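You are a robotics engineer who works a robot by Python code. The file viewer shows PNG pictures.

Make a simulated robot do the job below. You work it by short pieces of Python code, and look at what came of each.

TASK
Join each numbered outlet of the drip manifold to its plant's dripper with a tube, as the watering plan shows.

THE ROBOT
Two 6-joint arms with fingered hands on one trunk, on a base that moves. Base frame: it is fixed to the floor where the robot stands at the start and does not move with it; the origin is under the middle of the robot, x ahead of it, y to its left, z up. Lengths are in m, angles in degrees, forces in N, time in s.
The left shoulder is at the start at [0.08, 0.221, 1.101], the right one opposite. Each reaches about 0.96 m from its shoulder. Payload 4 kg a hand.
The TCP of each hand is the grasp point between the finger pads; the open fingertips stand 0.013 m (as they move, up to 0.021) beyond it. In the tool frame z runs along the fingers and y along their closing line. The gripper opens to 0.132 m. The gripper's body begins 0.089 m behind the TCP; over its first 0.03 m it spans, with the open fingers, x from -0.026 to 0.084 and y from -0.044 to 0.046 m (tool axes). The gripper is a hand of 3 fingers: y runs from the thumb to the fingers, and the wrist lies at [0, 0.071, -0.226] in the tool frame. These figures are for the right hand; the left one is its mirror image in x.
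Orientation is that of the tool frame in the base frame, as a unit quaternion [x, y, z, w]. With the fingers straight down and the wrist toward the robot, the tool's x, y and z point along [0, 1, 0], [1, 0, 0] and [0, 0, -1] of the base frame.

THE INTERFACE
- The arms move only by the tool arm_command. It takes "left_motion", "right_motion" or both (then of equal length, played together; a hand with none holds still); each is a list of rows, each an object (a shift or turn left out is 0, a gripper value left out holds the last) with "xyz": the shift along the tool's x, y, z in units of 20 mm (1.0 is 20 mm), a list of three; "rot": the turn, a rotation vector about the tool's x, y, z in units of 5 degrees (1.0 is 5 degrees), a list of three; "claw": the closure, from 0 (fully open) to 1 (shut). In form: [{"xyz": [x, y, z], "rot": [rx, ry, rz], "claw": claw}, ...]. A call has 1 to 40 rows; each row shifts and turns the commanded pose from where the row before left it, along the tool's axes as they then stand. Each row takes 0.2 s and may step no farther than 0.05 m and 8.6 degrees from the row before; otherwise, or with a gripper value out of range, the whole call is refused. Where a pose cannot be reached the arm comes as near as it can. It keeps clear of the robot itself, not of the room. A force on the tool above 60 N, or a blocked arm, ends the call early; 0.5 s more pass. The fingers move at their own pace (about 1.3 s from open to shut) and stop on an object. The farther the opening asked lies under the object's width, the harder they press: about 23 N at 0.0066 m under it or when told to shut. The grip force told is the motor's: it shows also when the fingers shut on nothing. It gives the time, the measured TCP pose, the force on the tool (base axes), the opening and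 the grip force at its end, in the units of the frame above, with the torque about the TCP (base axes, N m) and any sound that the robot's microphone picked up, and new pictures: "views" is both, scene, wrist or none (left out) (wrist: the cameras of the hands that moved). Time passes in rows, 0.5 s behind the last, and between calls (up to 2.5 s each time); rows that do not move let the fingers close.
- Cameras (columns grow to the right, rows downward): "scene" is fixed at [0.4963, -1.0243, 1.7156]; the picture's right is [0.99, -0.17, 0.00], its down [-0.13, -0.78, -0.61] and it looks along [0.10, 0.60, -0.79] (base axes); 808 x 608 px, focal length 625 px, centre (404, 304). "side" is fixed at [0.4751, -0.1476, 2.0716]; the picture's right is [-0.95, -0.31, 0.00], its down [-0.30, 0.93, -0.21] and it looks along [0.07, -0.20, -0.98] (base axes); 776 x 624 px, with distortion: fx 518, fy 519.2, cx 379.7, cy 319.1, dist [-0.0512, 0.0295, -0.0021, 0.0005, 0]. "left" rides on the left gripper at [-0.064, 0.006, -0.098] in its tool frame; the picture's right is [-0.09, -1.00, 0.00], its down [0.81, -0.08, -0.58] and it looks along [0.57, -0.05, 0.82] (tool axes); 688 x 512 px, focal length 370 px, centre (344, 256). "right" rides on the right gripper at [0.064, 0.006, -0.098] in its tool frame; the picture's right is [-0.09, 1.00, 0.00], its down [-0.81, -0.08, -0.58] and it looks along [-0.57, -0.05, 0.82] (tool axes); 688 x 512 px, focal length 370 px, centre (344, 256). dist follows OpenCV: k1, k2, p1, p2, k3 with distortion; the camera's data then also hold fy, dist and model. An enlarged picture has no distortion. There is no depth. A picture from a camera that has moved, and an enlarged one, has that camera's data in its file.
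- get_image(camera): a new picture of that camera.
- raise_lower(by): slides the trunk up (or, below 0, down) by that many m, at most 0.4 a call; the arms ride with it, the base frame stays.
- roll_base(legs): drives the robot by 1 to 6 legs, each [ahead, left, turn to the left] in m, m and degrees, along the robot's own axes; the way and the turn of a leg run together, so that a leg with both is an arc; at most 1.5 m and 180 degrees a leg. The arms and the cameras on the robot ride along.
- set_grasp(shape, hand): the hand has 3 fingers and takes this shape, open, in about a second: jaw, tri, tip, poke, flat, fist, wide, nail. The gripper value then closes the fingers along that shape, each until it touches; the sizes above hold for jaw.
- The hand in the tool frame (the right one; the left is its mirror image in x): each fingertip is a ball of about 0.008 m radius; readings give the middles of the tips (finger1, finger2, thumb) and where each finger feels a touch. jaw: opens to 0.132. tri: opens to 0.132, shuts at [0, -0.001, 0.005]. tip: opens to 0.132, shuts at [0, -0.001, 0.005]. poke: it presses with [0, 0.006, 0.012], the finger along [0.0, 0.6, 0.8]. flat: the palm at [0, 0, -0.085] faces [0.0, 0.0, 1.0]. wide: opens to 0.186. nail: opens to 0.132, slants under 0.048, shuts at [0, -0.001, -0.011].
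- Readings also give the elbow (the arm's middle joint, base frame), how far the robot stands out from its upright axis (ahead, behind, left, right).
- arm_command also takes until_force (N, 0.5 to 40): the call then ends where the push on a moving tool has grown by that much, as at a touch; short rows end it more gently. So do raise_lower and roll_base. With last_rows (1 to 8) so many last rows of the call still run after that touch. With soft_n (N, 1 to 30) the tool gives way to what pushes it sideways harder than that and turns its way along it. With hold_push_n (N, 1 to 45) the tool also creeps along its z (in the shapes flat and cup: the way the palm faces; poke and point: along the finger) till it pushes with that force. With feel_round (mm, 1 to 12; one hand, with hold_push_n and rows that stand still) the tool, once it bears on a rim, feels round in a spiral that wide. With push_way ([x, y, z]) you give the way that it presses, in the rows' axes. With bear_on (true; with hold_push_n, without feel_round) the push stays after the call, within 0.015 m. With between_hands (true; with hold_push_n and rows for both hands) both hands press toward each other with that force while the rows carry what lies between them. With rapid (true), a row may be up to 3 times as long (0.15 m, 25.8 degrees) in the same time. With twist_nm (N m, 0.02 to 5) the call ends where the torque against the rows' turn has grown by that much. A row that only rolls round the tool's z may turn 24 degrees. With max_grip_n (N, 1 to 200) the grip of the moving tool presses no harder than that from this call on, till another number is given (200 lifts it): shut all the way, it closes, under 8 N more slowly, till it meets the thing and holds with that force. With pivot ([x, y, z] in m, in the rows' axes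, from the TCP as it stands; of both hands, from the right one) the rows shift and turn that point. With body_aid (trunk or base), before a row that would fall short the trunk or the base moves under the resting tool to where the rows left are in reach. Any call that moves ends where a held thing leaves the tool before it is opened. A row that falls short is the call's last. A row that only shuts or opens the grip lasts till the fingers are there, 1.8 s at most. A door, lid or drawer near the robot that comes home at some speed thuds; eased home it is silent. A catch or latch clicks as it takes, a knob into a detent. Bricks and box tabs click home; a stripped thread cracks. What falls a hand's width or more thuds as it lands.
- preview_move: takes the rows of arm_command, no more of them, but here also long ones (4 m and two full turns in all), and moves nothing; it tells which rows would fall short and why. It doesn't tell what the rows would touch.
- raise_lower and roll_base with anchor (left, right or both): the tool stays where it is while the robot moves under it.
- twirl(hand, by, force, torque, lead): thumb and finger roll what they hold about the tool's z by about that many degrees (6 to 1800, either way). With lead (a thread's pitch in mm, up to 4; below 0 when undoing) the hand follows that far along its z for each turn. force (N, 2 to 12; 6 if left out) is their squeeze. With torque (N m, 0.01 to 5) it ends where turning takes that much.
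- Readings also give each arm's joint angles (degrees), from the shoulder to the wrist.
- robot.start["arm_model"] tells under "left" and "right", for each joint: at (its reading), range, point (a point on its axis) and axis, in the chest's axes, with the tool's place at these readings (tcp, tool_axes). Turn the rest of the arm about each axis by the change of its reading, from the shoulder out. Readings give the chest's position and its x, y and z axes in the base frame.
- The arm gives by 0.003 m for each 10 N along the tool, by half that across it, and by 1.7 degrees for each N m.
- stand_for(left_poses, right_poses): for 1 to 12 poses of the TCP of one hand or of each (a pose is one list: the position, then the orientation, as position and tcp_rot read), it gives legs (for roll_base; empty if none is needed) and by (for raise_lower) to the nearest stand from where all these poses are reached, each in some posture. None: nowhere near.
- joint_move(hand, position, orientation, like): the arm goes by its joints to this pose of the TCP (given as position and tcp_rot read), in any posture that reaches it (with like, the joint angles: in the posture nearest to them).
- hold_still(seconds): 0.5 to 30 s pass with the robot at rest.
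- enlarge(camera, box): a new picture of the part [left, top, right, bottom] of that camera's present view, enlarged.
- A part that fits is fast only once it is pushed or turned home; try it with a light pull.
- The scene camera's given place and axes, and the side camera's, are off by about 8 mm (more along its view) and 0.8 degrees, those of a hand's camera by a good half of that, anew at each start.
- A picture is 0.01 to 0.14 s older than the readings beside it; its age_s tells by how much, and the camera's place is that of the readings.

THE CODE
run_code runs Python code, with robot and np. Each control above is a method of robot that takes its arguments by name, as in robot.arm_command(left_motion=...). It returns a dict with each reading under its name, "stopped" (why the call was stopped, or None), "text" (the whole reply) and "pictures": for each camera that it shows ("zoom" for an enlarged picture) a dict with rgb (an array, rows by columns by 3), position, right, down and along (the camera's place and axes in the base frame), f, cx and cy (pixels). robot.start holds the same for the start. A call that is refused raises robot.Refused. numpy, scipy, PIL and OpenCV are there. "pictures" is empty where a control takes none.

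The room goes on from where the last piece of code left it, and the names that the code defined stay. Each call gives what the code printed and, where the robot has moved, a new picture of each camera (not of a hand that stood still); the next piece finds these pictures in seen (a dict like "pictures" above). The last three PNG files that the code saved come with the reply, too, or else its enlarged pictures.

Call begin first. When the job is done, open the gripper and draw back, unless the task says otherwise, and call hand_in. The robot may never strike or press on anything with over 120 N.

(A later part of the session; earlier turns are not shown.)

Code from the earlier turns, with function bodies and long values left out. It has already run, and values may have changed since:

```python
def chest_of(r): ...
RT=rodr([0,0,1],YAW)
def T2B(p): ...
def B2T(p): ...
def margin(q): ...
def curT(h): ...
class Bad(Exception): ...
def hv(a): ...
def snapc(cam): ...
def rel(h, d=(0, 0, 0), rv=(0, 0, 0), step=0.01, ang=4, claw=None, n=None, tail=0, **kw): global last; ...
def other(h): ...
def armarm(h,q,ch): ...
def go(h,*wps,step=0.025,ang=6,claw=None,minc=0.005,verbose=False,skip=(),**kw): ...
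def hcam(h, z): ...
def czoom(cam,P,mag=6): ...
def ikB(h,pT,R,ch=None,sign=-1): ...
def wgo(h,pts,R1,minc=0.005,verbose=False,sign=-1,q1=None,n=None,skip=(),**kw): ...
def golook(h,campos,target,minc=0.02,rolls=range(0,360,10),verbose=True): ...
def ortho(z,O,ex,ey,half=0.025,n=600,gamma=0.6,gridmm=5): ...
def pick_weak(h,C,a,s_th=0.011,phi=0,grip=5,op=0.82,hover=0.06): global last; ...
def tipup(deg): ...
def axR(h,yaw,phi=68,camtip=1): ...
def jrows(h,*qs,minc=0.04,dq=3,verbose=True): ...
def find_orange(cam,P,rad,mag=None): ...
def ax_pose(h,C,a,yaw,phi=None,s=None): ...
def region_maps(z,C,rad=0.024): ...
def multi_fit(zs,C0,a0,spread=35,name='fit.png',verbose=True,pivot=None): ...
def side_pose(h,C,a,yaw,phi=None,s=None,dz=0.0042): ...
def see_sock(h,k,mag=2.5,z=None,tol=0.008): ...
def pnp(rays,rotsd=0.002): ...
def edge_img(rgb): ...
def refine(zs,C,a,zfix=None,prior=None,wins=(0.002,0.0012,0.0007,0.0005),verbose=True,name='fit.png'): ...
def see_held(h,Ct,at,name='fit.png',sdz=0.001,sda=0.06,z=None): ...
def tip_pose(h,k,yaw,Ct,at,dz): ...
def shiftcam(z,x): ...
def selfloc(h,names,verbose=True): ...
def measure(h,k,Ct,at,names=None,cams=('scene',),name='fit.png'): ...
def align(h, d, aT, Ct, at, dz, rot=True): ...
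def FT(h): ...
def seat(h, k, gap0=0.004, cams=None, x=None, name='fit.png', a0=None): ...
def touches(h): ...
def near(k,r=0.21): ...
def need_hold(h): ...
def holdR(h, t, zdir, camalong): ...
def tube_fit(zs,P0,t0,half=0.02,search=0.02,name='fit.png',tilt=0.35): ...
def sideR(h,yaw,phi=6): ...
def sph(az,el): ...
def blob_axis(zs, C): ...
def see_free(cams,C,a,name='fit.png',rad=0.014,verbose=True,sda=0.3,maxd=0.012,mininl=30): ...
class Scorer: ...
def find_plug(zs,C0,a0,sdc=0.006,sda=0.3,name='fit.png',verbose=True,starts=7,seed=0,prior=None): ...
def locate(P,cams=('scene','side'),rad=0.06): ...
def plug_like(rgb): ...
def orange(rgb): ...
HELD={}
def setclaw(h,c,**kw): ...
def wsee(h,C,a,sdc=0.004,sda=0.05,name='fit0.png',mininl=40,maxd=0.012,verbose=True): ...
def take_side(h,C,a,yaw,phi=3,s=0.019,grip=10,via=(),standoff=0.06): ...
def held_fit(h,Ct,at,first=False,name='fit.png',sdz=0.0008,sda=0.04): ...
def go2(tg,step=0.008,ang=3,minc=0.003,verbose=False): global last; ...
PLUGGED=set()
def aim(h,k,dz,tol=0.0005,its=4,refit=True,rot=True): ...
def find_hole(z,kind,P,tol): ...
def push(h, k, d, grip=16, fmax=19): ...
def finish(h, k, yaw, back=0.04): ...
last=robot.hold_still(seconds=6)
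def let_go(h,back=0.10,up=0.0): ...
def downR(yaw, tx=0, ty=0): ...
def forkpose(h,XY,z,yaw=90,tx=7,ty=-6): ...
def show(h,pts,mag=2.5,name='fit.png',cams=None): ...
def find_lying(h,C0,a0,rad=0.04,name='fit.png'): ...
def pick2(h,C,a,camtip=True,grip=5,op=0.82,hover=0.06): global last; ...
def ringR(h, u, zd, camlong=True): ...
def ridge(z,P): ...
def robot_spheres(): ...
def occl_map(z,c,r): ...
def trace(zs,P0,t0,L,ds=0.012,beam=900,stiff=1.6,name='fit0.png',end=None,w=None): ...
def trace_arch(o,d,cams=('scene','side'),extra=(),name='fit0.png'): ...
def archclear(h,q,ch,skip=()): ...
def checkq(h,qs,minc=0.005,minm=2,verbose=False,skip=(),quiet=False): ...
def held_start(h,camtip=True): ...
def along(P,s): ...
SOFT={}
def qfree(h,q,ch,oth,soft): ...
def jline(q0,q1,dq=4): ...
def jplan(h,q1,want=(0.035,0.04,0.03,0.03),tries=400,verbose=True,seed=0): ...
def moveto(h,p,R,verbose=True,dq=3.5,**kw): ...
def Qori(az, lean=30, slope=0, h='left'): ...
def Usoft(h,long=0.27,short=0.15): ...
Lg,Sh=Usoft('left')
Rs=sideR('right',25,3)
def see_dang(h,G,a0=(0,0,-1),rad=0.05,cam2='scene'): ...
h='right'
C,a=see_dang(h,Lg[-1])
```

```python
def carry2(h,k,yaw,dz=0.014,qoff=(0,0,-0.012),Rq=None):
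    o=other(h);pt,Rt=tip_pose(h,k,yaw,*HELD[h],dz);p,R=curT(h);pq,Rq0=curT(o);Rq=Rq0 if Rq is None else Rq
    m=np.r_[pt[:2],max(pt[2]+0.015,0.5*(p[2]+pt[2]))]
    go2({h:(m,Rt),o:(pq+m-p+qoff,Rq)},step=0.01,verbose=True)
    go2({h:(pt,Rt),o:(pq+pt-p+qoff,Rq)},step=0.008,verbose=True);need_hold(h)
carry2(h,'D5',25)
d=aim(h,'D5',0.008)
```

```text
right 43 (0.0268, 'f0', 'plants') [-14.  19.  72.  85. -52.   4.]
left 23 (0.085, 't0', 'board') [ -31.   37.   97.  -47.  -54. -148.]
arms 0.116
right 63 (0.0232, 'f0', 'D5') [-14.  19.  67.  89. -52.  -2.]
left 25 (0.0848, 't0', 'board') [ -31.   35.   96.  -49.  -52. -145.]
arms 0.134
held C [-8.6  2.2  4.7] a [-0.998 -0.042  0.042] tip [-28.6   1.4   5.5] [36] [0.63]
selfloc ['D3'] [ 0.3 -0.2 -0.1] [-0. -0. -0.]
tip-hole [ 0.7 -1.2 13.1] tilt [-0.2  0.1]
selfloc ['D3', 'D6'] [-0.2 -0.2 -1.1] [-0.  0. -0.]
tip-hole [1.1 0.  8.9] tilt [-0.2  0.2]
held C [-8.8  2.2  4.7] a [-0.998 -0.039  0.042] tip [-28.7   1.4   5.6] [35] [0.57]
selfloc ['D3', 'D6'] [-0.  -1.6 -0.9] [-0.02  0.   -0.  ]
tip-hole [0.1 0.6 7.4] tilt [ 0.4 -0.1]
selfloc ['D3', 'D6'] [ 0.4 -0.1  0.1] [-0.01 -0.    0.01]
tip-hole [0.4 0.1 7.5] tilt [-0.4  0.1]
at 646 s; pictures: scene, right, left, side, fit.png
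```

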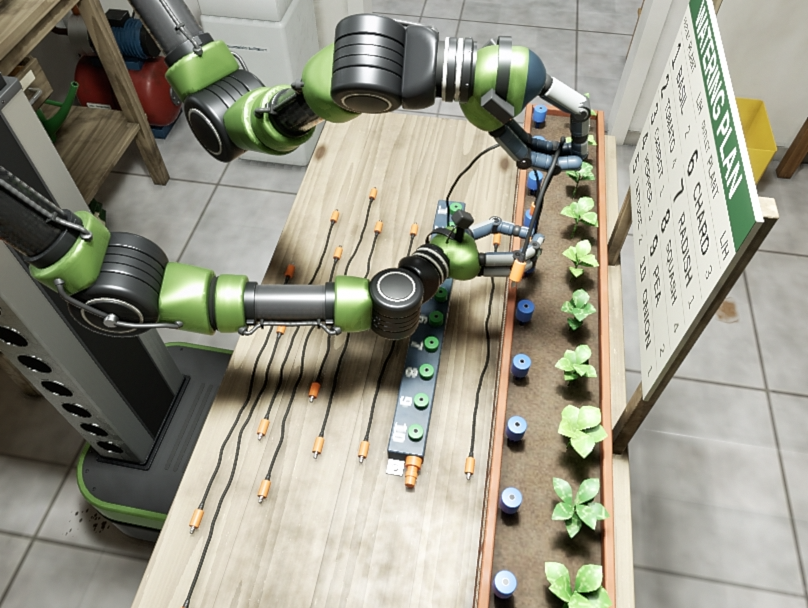

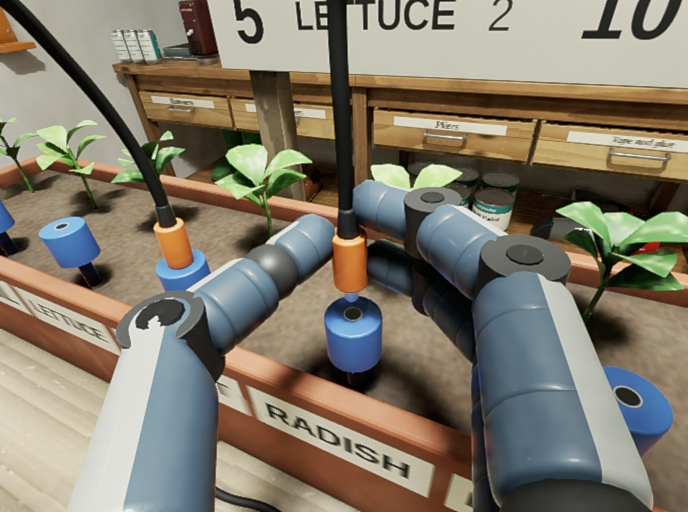

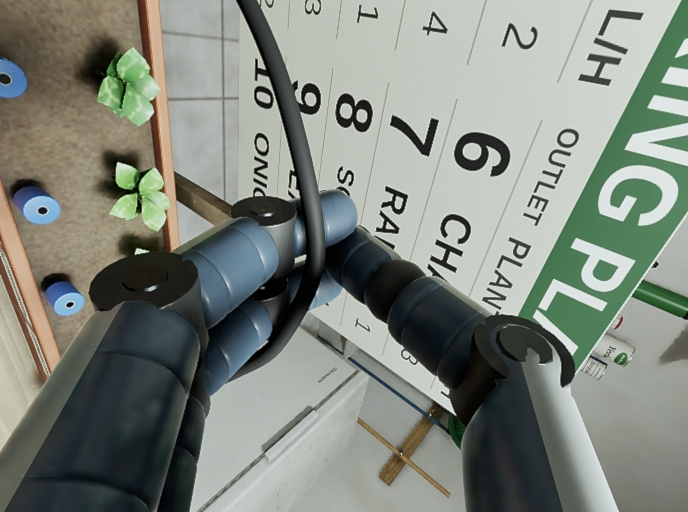

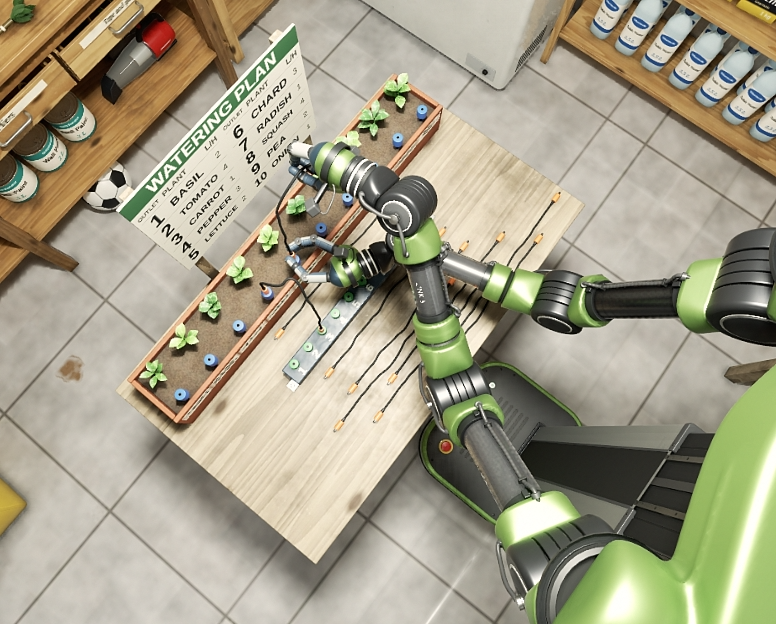

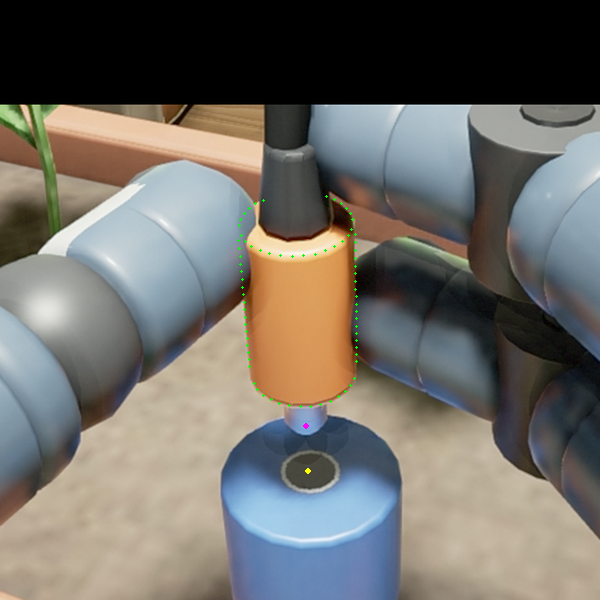

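```python
def finish(h,k,yaw=None,back=0.04,up=0.015):
    for i in range(3):
        if FT(h)[2]>10: break
        rel(h,[0,0,-0.001],tail=2)
    F=FT(h)[2];v=curT(h)[1][:,2]*[1,1,0];v/=np.linalg.norm(v)
    rel(h,np.array([0,0,max(0,F-2)/1700])-v*0.0006,step=0.002,tail=2);F2=FT(h);print('pressed',round(F,1),'left',np.round(F2,1),last.get('heard'))
    setclaw(h,0.84,n=2,max_grip_n=200);hd=last.get('heard')
    p,R=curT(h)
    go(h,(p-0.015*v+[0,0,0.003],R),(p-back*v+[0,0,up],R),step=0.006,minc=-0.006);print('heard',hd,last.get('heard'))
    PLUGGED.add(k)
rel('left',[-0.01,0,-0.012],step=0.005)
ok=push(h,'D5',d)
if ok: finish(h,'D5');seat(h,'D5',cams=[h,'scene'])
```

```text
depth,Fz,Fxy [(-2.8, 0.1, 1.1), (-0.4, -0.3, 0.5), (0.4, 0.8, 0.4), (2.1, 2.3, 1.4), (3.6, 4.1, 0.4), (4.5, 4.9, 1.7), (4.8, 5.6, 1.1), (4.7, 8.5, 0.5), (5.4, 9.1, 1.0), (6.9, 11.3, 0.5), (7.4, 13.5, 0.6), (9.6, 10.2, 1.1)] snap
pressed 10.2 left [2.5 1.4 2.6] None
heard None None
D5 shoulder gap mm -0.1 tilt [3.7 2.9] [58, 50]
at 663 s; pictures: scene, right, left, side, fit.png
```

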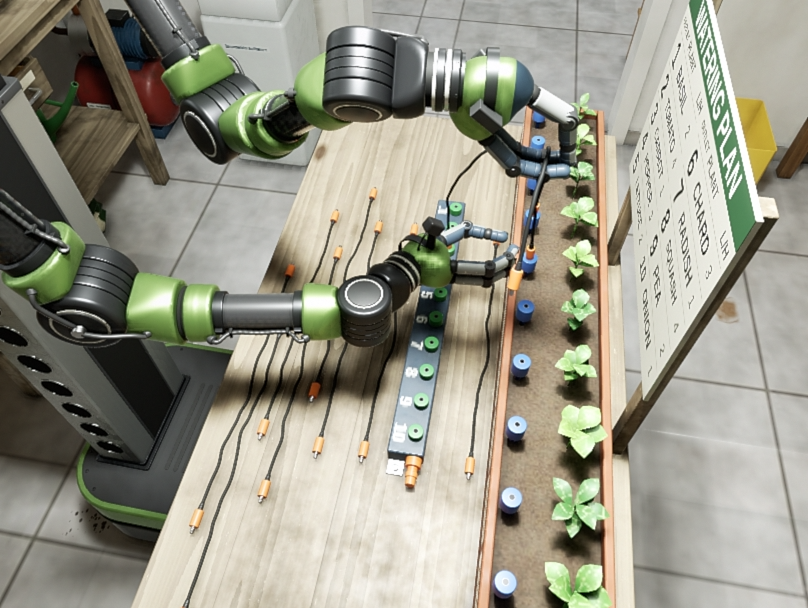

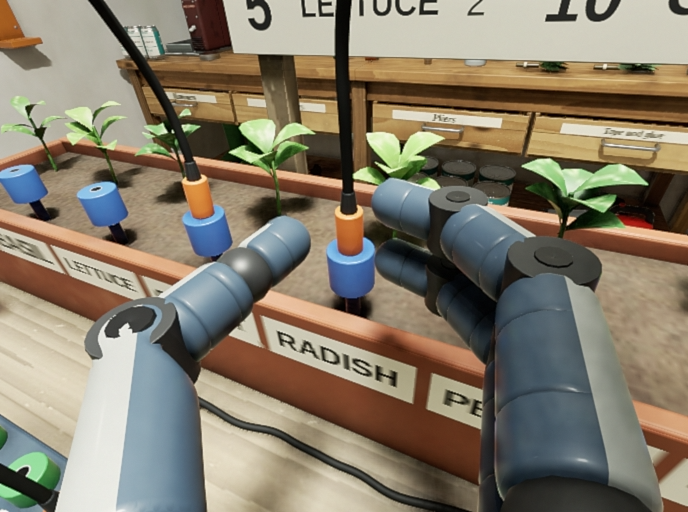

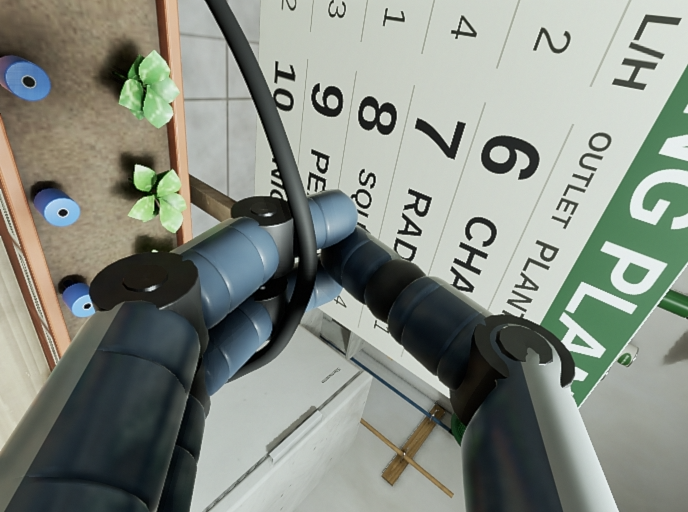

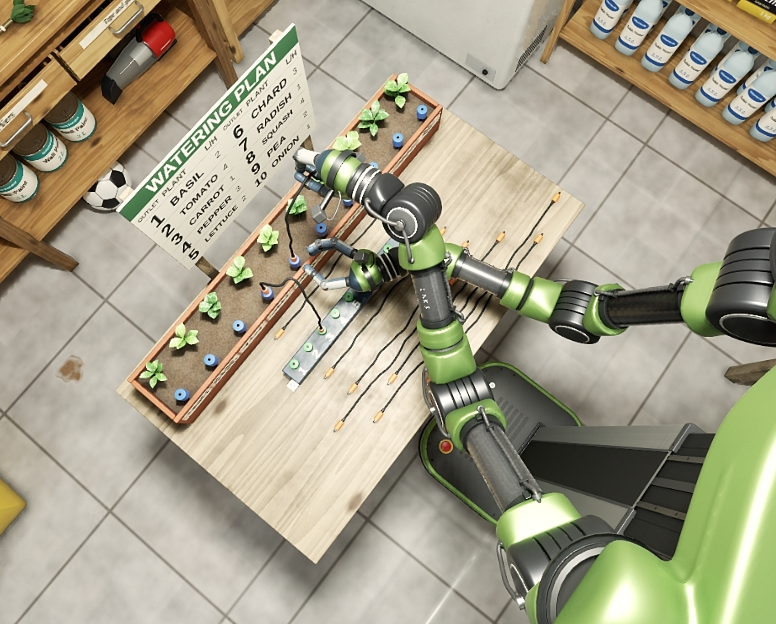

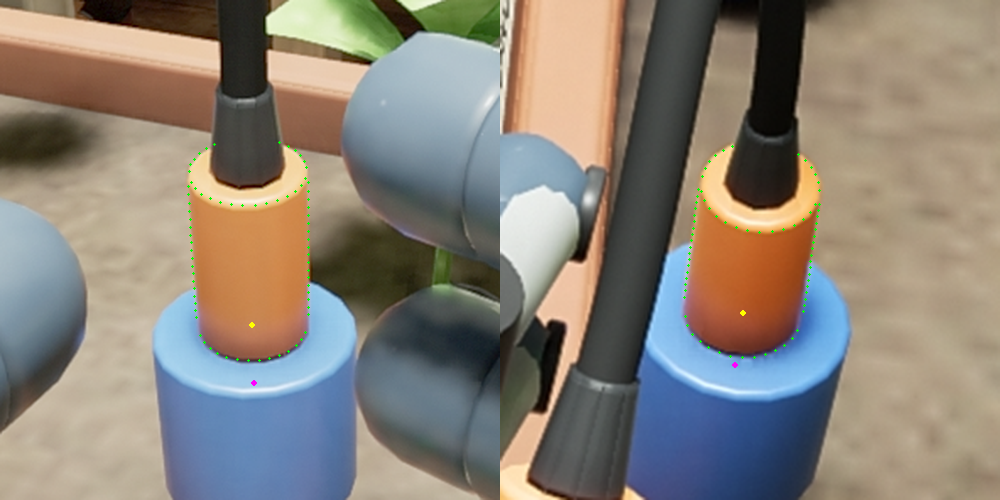

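```python
def finish(h,k,yaw=None,back=0.04,up=0.015):
    for i in range(3):
        if FT(h)[2]>10: break
        rel(h,[0,0,-0.001],tail=2)
    F=FT(h)[2];v=curT(h)[1][:,2]*[1,1,0];v/=np.linalg.norm(v)
    rel(h,np.array([0,0,max(0,F-2)/1700]),step=0.002,tail=2);F2=FT(h);print('pressed',round(F,1),'left',np.round(F2,1),last.get('heard'))
    setclaw(h,0.84,n=2,max_grip_n=200);hd=last.get('heard')
    p,R=curT(h)
    go(h,(p-0.015*v+[0,0,0.003],R),(p-back*v+[0,0,up],R),step=0.006,minc=-0.006);print('heard',hd,last.get('heard'))
    PLUGGED.add(k)
p,R=curT(h);go(h,(p-0.10*hv(25)+[0,0,0.005],R),step=0.02,verbose=True)
pq,Rq=curT('left');print(pq)
go('left',(pq+[-0.06,0,-0.018],Rq),step=0.008,verbose=True)
Lg,Sh=Usoft('left');print(Sh[-1])
setclaw(h,0.78)
go(h,(Sh[-1]-0.12*hv(15)+[0,-0.01,-0.005],sideR(h,15,3)),step=0.02,verbose=True)
C,a=see_dang(h,Sh[-1],a0=(0,-0.3,-1))
```

```text
right margin 52 clear (0.0415, 'f0', 'D5') arms (0.117, 'cam', 'fore1') arch (0.058, 't2', 'O3') dq 3 end [ -9.  -3.  95.  85. -57.   4.]
[ 0.1277 -0.0422  1.2544]
left margin 28 clear (0.1004, 't0', 'board') arms (0.118, 'fore1', 'cam') arch (0.151, 'f0', 'O3') dq 1 end [ -35.   25.  107.  -53.  -56. -144.]
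[ 0.0728 -0.1188  1.1026]
right margin 33 clear (0.1025, 'f0', 'planter') arms (0.11, 'cam', 'wrist') arch (0.114, 't0', 'O3') dq 3 end [ 12. -12. 114.  83. -69.  16.]
Traceback (most recent call last):
  File "code104", line 17, in <module>
    C,a=see_dang(h,Sh[-1],a0=(0,-0.3,-1))
        ~~~~~~~~^^^^^^^^^^^^^^^^^^^^^^^^^
  File "code101", line 2, in see_dang
    C,e,zs=locate(T2B(G),cams=(h,cam2),rad=rad);print('located',np.round(B2T(C),4),'err',round(e,4))
           ~~~~~~^^^^^^^^^^^^^^^^^^^^^^^^^^^^^^
  File "code69", line 55, in locate
    if best is None: raise Bad('not located')
                     ^^^^^^^^^^^^^^^^^^^^^^^^
Bad: not located
at 670 s; pictures: scene, right, left, side, 1120_zoom.png, 1121_zoom.png
```

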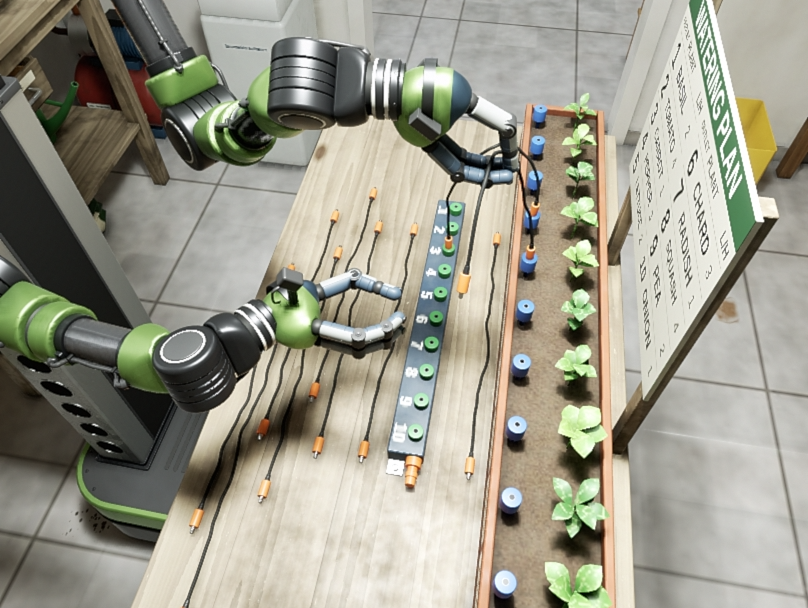

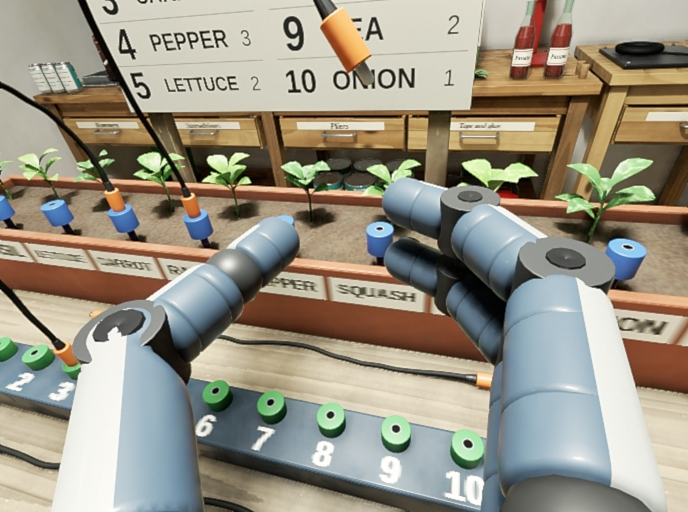

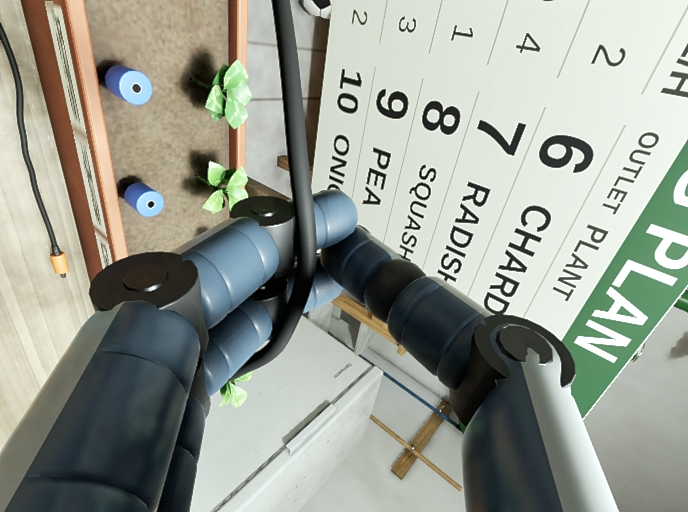

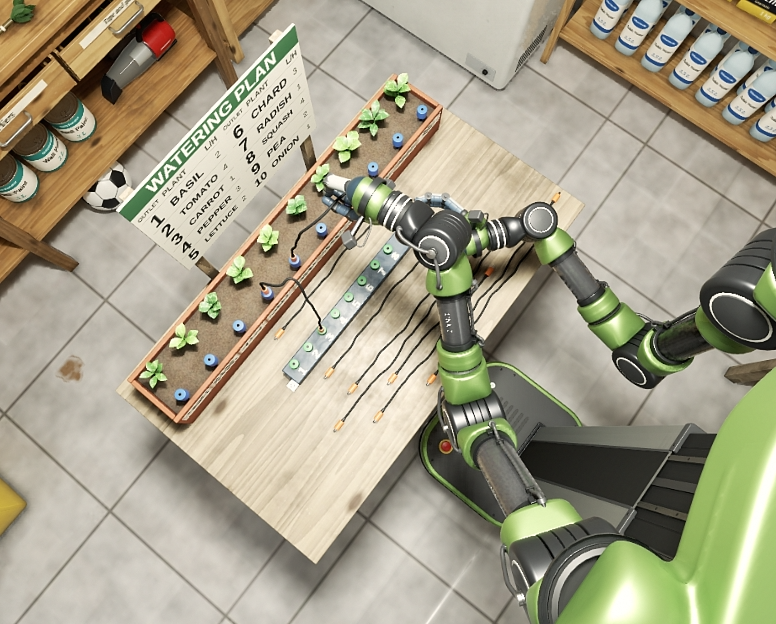

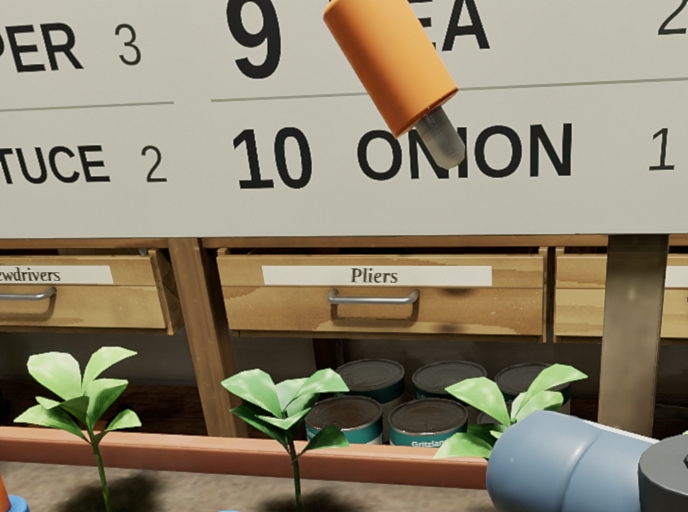

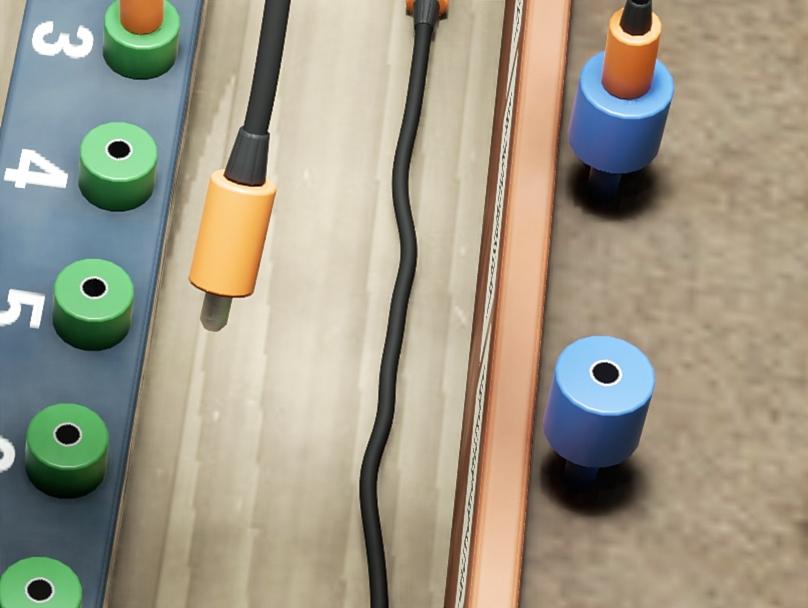

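```python
pq,Rq=curT('left');G=pq+[-0.015,-0.105,-0.085]
C,a=see_dang(h,G,a0=(0,-0.55,-0.83));print(B2T(C)-pq)
pg,Rg,v=side_pose(h,C,a,10,3,0.019);q=ikB(h,pg,Rg);print(np.round(q),armarm(h,q,chest_of(last)))
take_side(h,C,a,10)
```

```text
located [ 0.0368 -0.1434  1.1467] err 0.0008
plug C [ 0.037  -0.1427  1.1469] a [-0.083 -0.532 -0.843] inl [30, 62] [1.2, 0.71]
[-0.0307 -0.1017 -0.0908]
[ -2.   3. 121.  36. -73.  38.] (0.035, 'wrist', 'wrist')
Traceback (most recent call last):
  File "code72", line 14, in take_side
    go(h,*[(np.array(p),Rg) for p in via],(pg-standoff*v,Rg),step=0.02,minc=0.008,verbose=True)
    ~~^^^^^^^^^^^^^^^^^^^^^^^^^^^^^^^^^^^^^^^^^^^^^^^^^^^^^^^^^^^^^^^^^^^^^^^^^^^^^^^^^^^^^^^^^
  File "code26", line 3, in go
    poses=plan(h,wps,step,ang);check(h,poses,minc,verbose=verbose,skip=skip)
                               ~~~~~^^^^^^^^^^^^^^^^^^^^^^^^^^^^^^^^^^^^^^^^
  File "code25", line 17, in check
    checkq(h,qs,minc,minm,verbose,skip);return qs
    ~~~~~~^^^^^^^^^^^^^^^^^^^^^^^^^^^^^
  File "code93", line 67, in checkq
    if bad: raise Bad(msg)
            ^^^^^^^^^^^^^^
Bad: right margin 16 clear (0.1758, 'f0', 'D7') arms (0.016, 'cam', 'wrist') arch (0.222, 't2', 'O3') dq 8 end [ -2.  -5. 131.  36. -75.  39.]
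at 670 s; pictures: fit0.png
```

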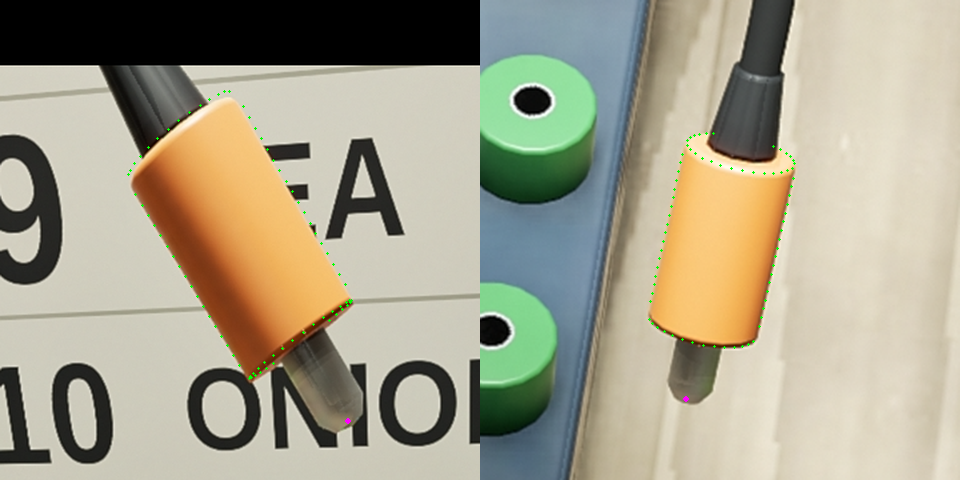

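```python
pq,Rq=curT('left')
go('left',(pq,Qori(100,28,0)),step=0.008,ang=2,verbose=True)
last=robot.hold_still(seconds=2)
C,a=see_dang(h,B2T(C),a0=RT.T@a)
for yaw in (10,20,30):
    pg,Rg,v=side_pose(h,C,a,yaw,3,0.019);print(yaw,[(np.round(q),armarm(h,q,chest_of(last))) for q in (ikB(h,pg,Rg),ikB(h,pg-0.06*v,Rg))])
```

```text
left margin 21 clear (0.1417, 't2', 'board') arms (0.114, 'wrist', 'cam') arch (0.151, 'f0', 'O3') dq 2 end [ -33.   38.   99.  -41.  -79. -151.]
located [ 0.0483 -0.1481  1.1546] err 0.0007
plug C [ 0.0483 -0.1476  1.1572] a [-0.02  -0.547 -0.837] inl [27, 61] [0.87, 0.73]
10 [(array([ -1.,   4., 119.,  39., -72.,  33.]), (0.058, 'cam', 'f2')), (array([  0.,  -4., 130.,  39., -75.,  34.]), (0.072, 'cam', 'fore2'))]
20 [(array([  3.,   8., 118.,  45., -84.,  31.]), (0.062, 'cam', 'f2')), (array([  6.,   1., 128.,  47., -88.,  32.]), (0.074, 'cam', 'wrist'))]
30 [(array([  6.,  13., 114.,  52., -94.,  30.]), (0.066, 'cam', 'f2')), (array([  11.,    7.,  125.,   55., -100.,   32.]), (0.071, 'cam', 'wrist'))]
at 675 s; pictures: scene, left, side, fit0.png
```

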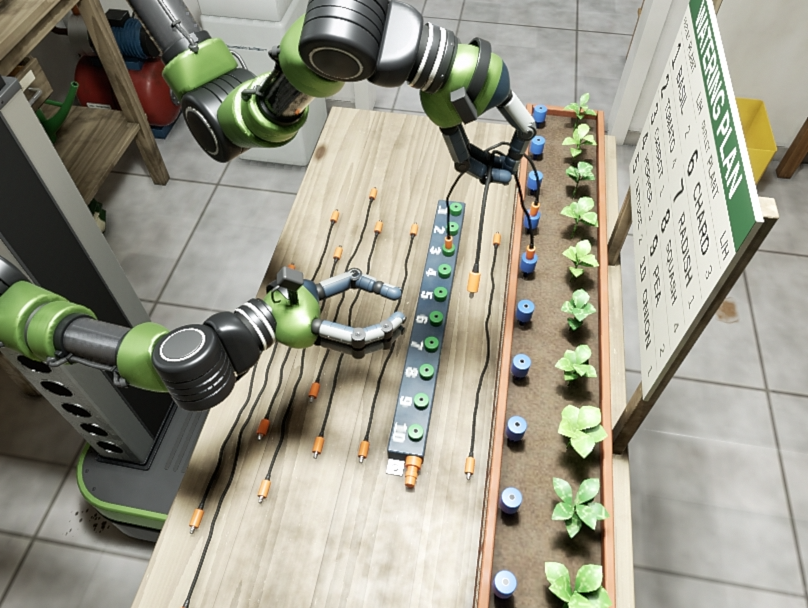

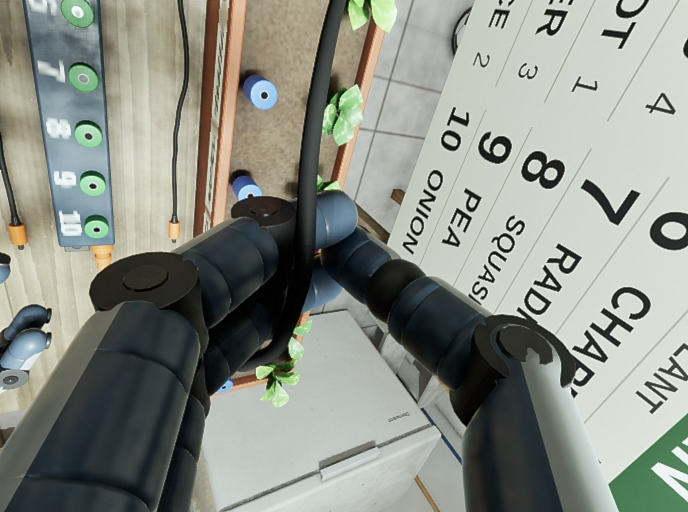

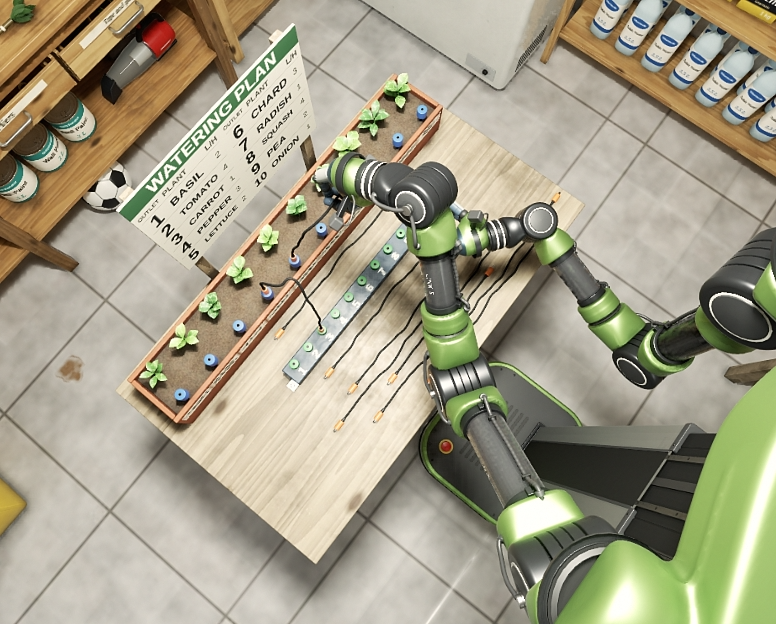

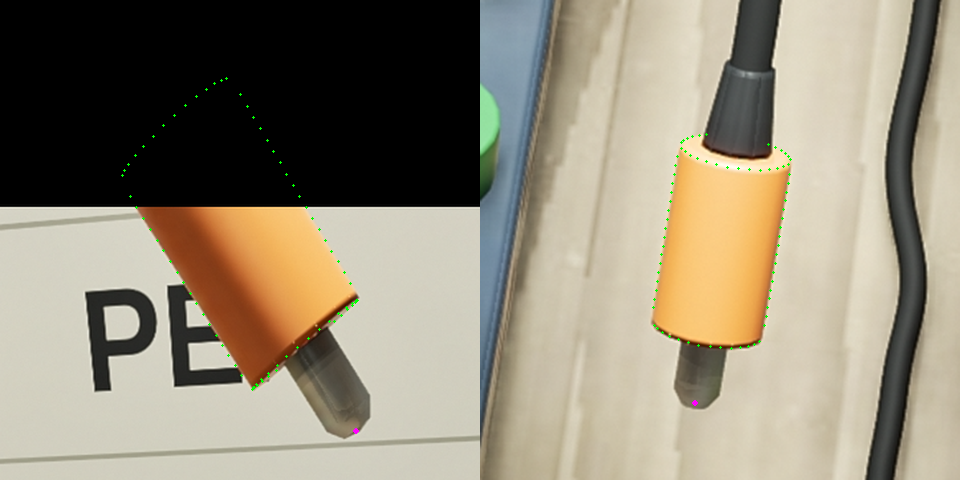

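```python
take_side(h,C,a,15)
```

```text
right margin 18 clear (0.1751, 'f0', 'D7') arms (0.077, 'cam', 'wrist') arch (0.233, 't2', 'O3') dq 7 end [  3.  -2. 129.  43. -81.  32.]
plug C [ 0.0491 -0.1489  1.1576] a [ 0.007 -0.554 -0.833] inl [44] [0.55]
offset in tool axes [-0.2  0.9 -0.4]
right p [ 0.0443 -0.1451  1.1664] F [-0.4 -0.6  1. ] gap 0.0052 grip 10.0 tips [[12.8, 10.1, 6.3], [-11.6, 14.0, 5.9], [0.3, -12.4, 4.1]] {'right_touch': [[0.011, 0.0041, 0.0049], [-0.0124, 0.0082, 0.0057], [-0.0005, -0.0053, 0.005]]}
held C [-6.9  0.9  5.1] a [-0.998  0.015  0.053] tip [-26.9   1.2   6.1] [26] [0.48]
at 682 s; pictures: scene, right, side, fit0.png, fit.png
```

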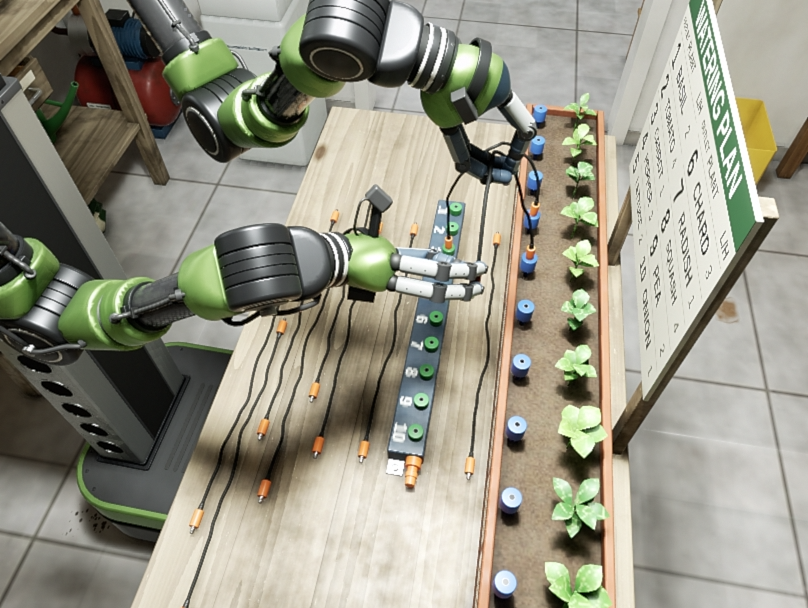

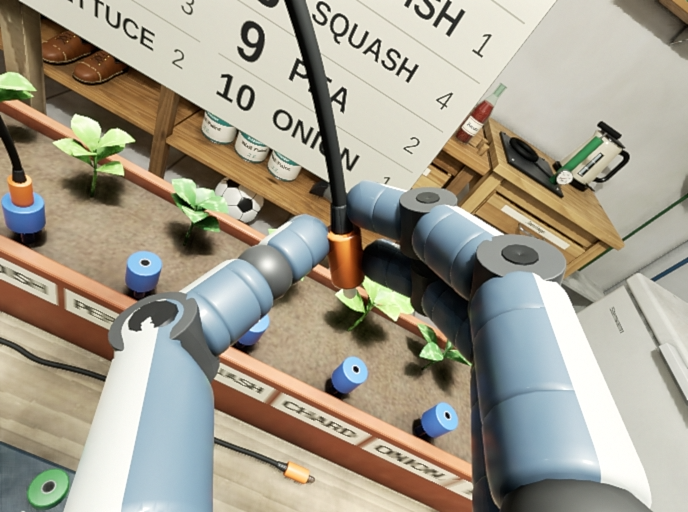

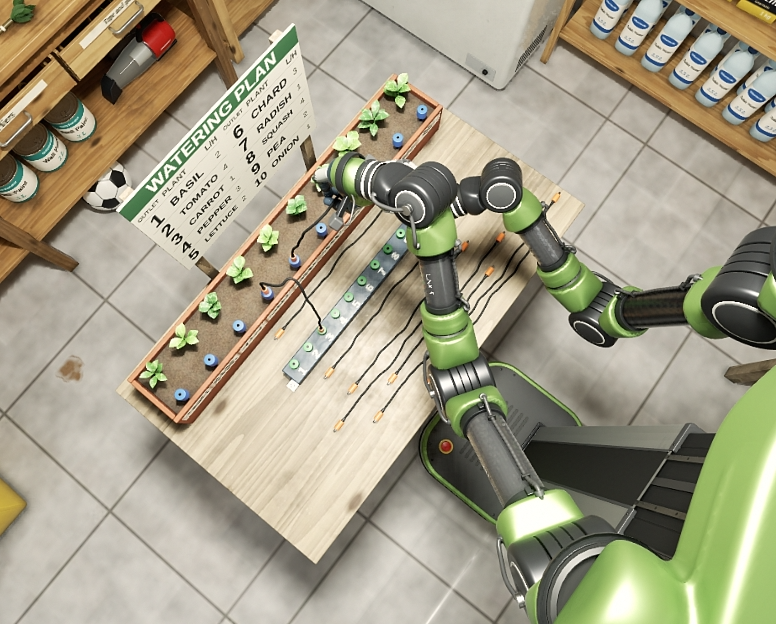

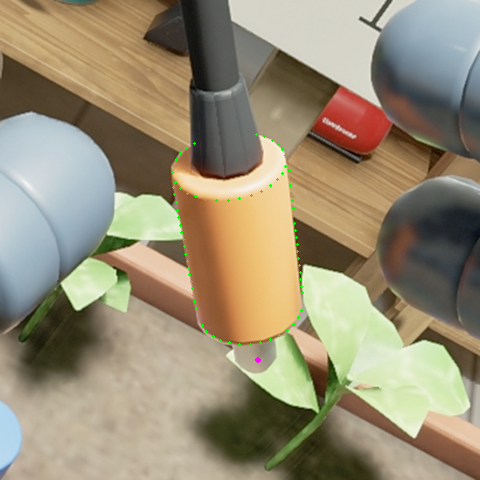

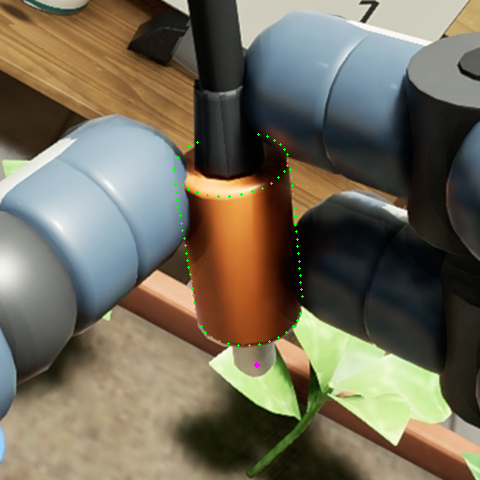

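```python
def unring(q,away=(0,0,0)):
    setclaw(q,0.5,n=3,max_grip_n=200);p,R=curT(q)
    go(q,(p-0.03*R[:,2]-[0,0,0.008],R),(p-0.07*R[:,2],R),(p-0.08*R[:,2]+away,R),step=0.01,verbose=True);print('heard',last.get('heard'))
unring('left',(0,0.06,0.0));need_hold(h)
pt,Rt=tip_pose(h,'O7',10,*HELD[h],0.014)
p,R=curT(h)
go(h,(np.r_[pt[:2]+[0.01,-0.03],1.07],Rt),(pt+[0,0,0.03],Rt),(pt,Rt),step=0.01,ang=3,verbose=True,minc=0.003);need_hold(h);print(last.get('heard'))
d=aim(h,'O7',0.008)
```

```text
left margin 10 clear (0.1275, 't2', 'board') arms (0.042, 'f2', 'cam') arch (0.154, 'f0', 'O3') dq 1 end [ -30.   40.  113.  -37.  -90. -162.]
heard None
right margin 29 clear (0.0213, 'f0', 'outl') arms (0.106, 'cam', 'f1') arch (0.156, 't2', 'O3') dq 5 end [ -8.  -6.  83. 102. -44. -15.]
None
held C [-6.9  1.3  5.2] a [-0.998  0.021  0.058] tip [-26.9   1.8   6.3] [29] [0.48]
selfloc ['O4', 'O9', 'D7'] [-1.2  0.4  0.5] [-0.01  0.06 -0.05]
tip-hole [-1.1 -0.7 13.8] tilt [ 0.4 -0.3]
selfloc ['O4', 'O9'] [-0.2  0.2 -0.7] [ 0.01  0.   -0.01]
tip-hole [0.4 0.1 7.1] tilt [-0.3  0.1]
at 694 s; pictures: scene, right, left, side, fit.png
```

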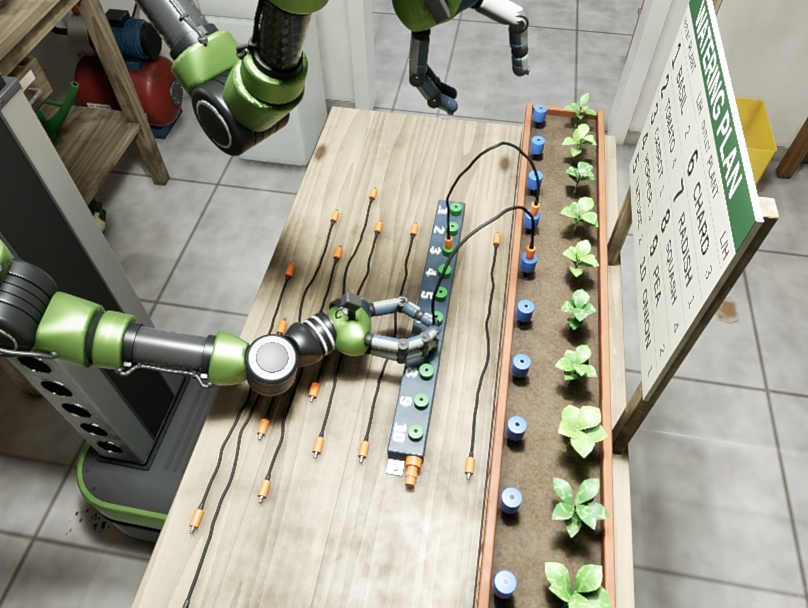

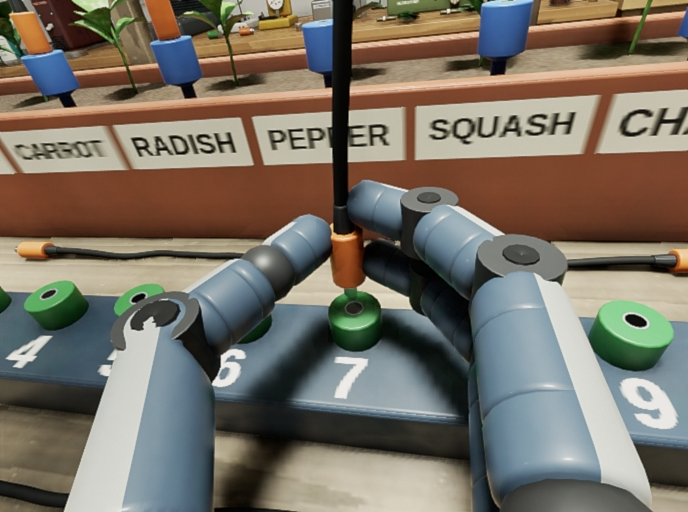

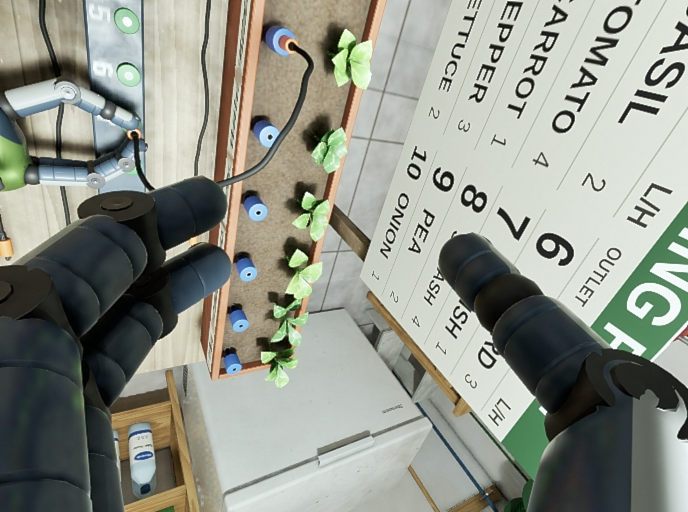

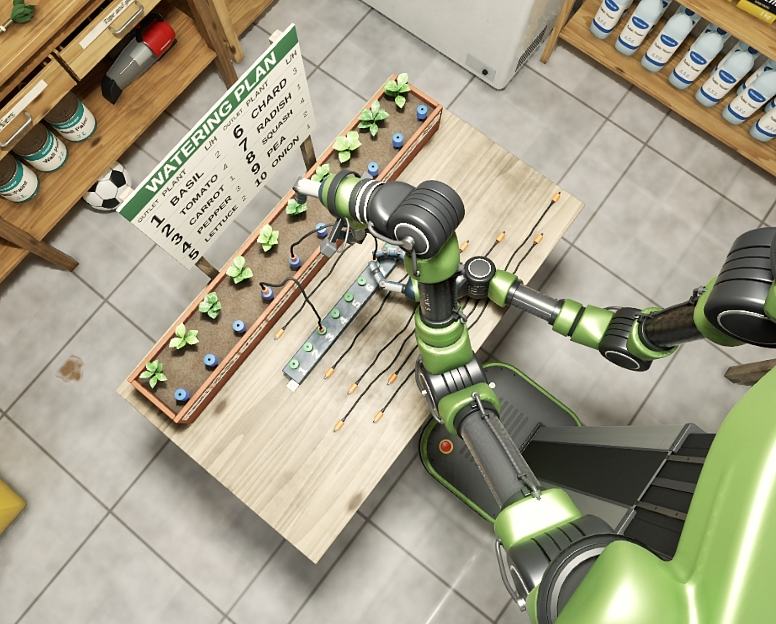

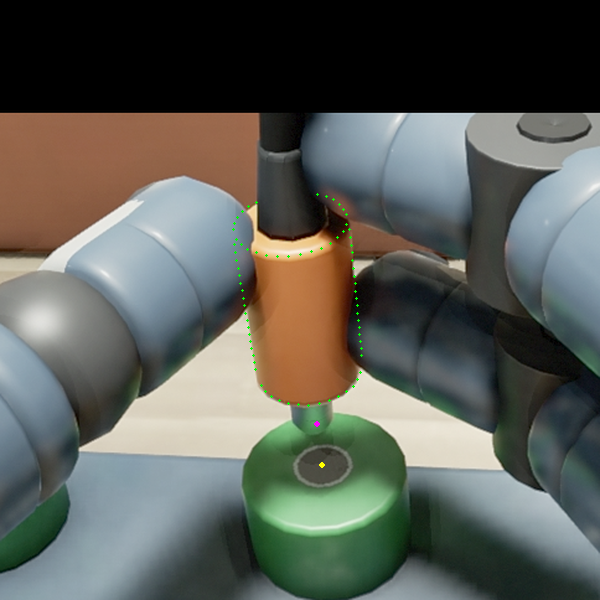

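```python
ok=push(h,'O7',d+[0,0.0005,0])
if ok: finish(h,'O7');seat(h,'O7',cams=[h,'scene'])
```

```text
depth,Fz,Fxy [(-1.1, 0.8, 1.2), (-1.1, 1.1, 1.0), (1.3, 2.0, 0.8), (1.1, 3.6, 0.1), (3.3, 5.7, 0.9), (4.0, 7.1, 1.1), (4.2, 9.0, 0.7), (5.1, 10.9, 1.3), (6.0, 12.9, 0.1), (9.4, 9.0, 0.8)] snap
pressed 12.5 left [ 0.  -0.3  1. ] None
heard None None
O7 shoulder gap mm 0.4 tilt [-1.2  3.3] [24, 62]
at 708 s; pictures: scene, right, side, fit.png
```

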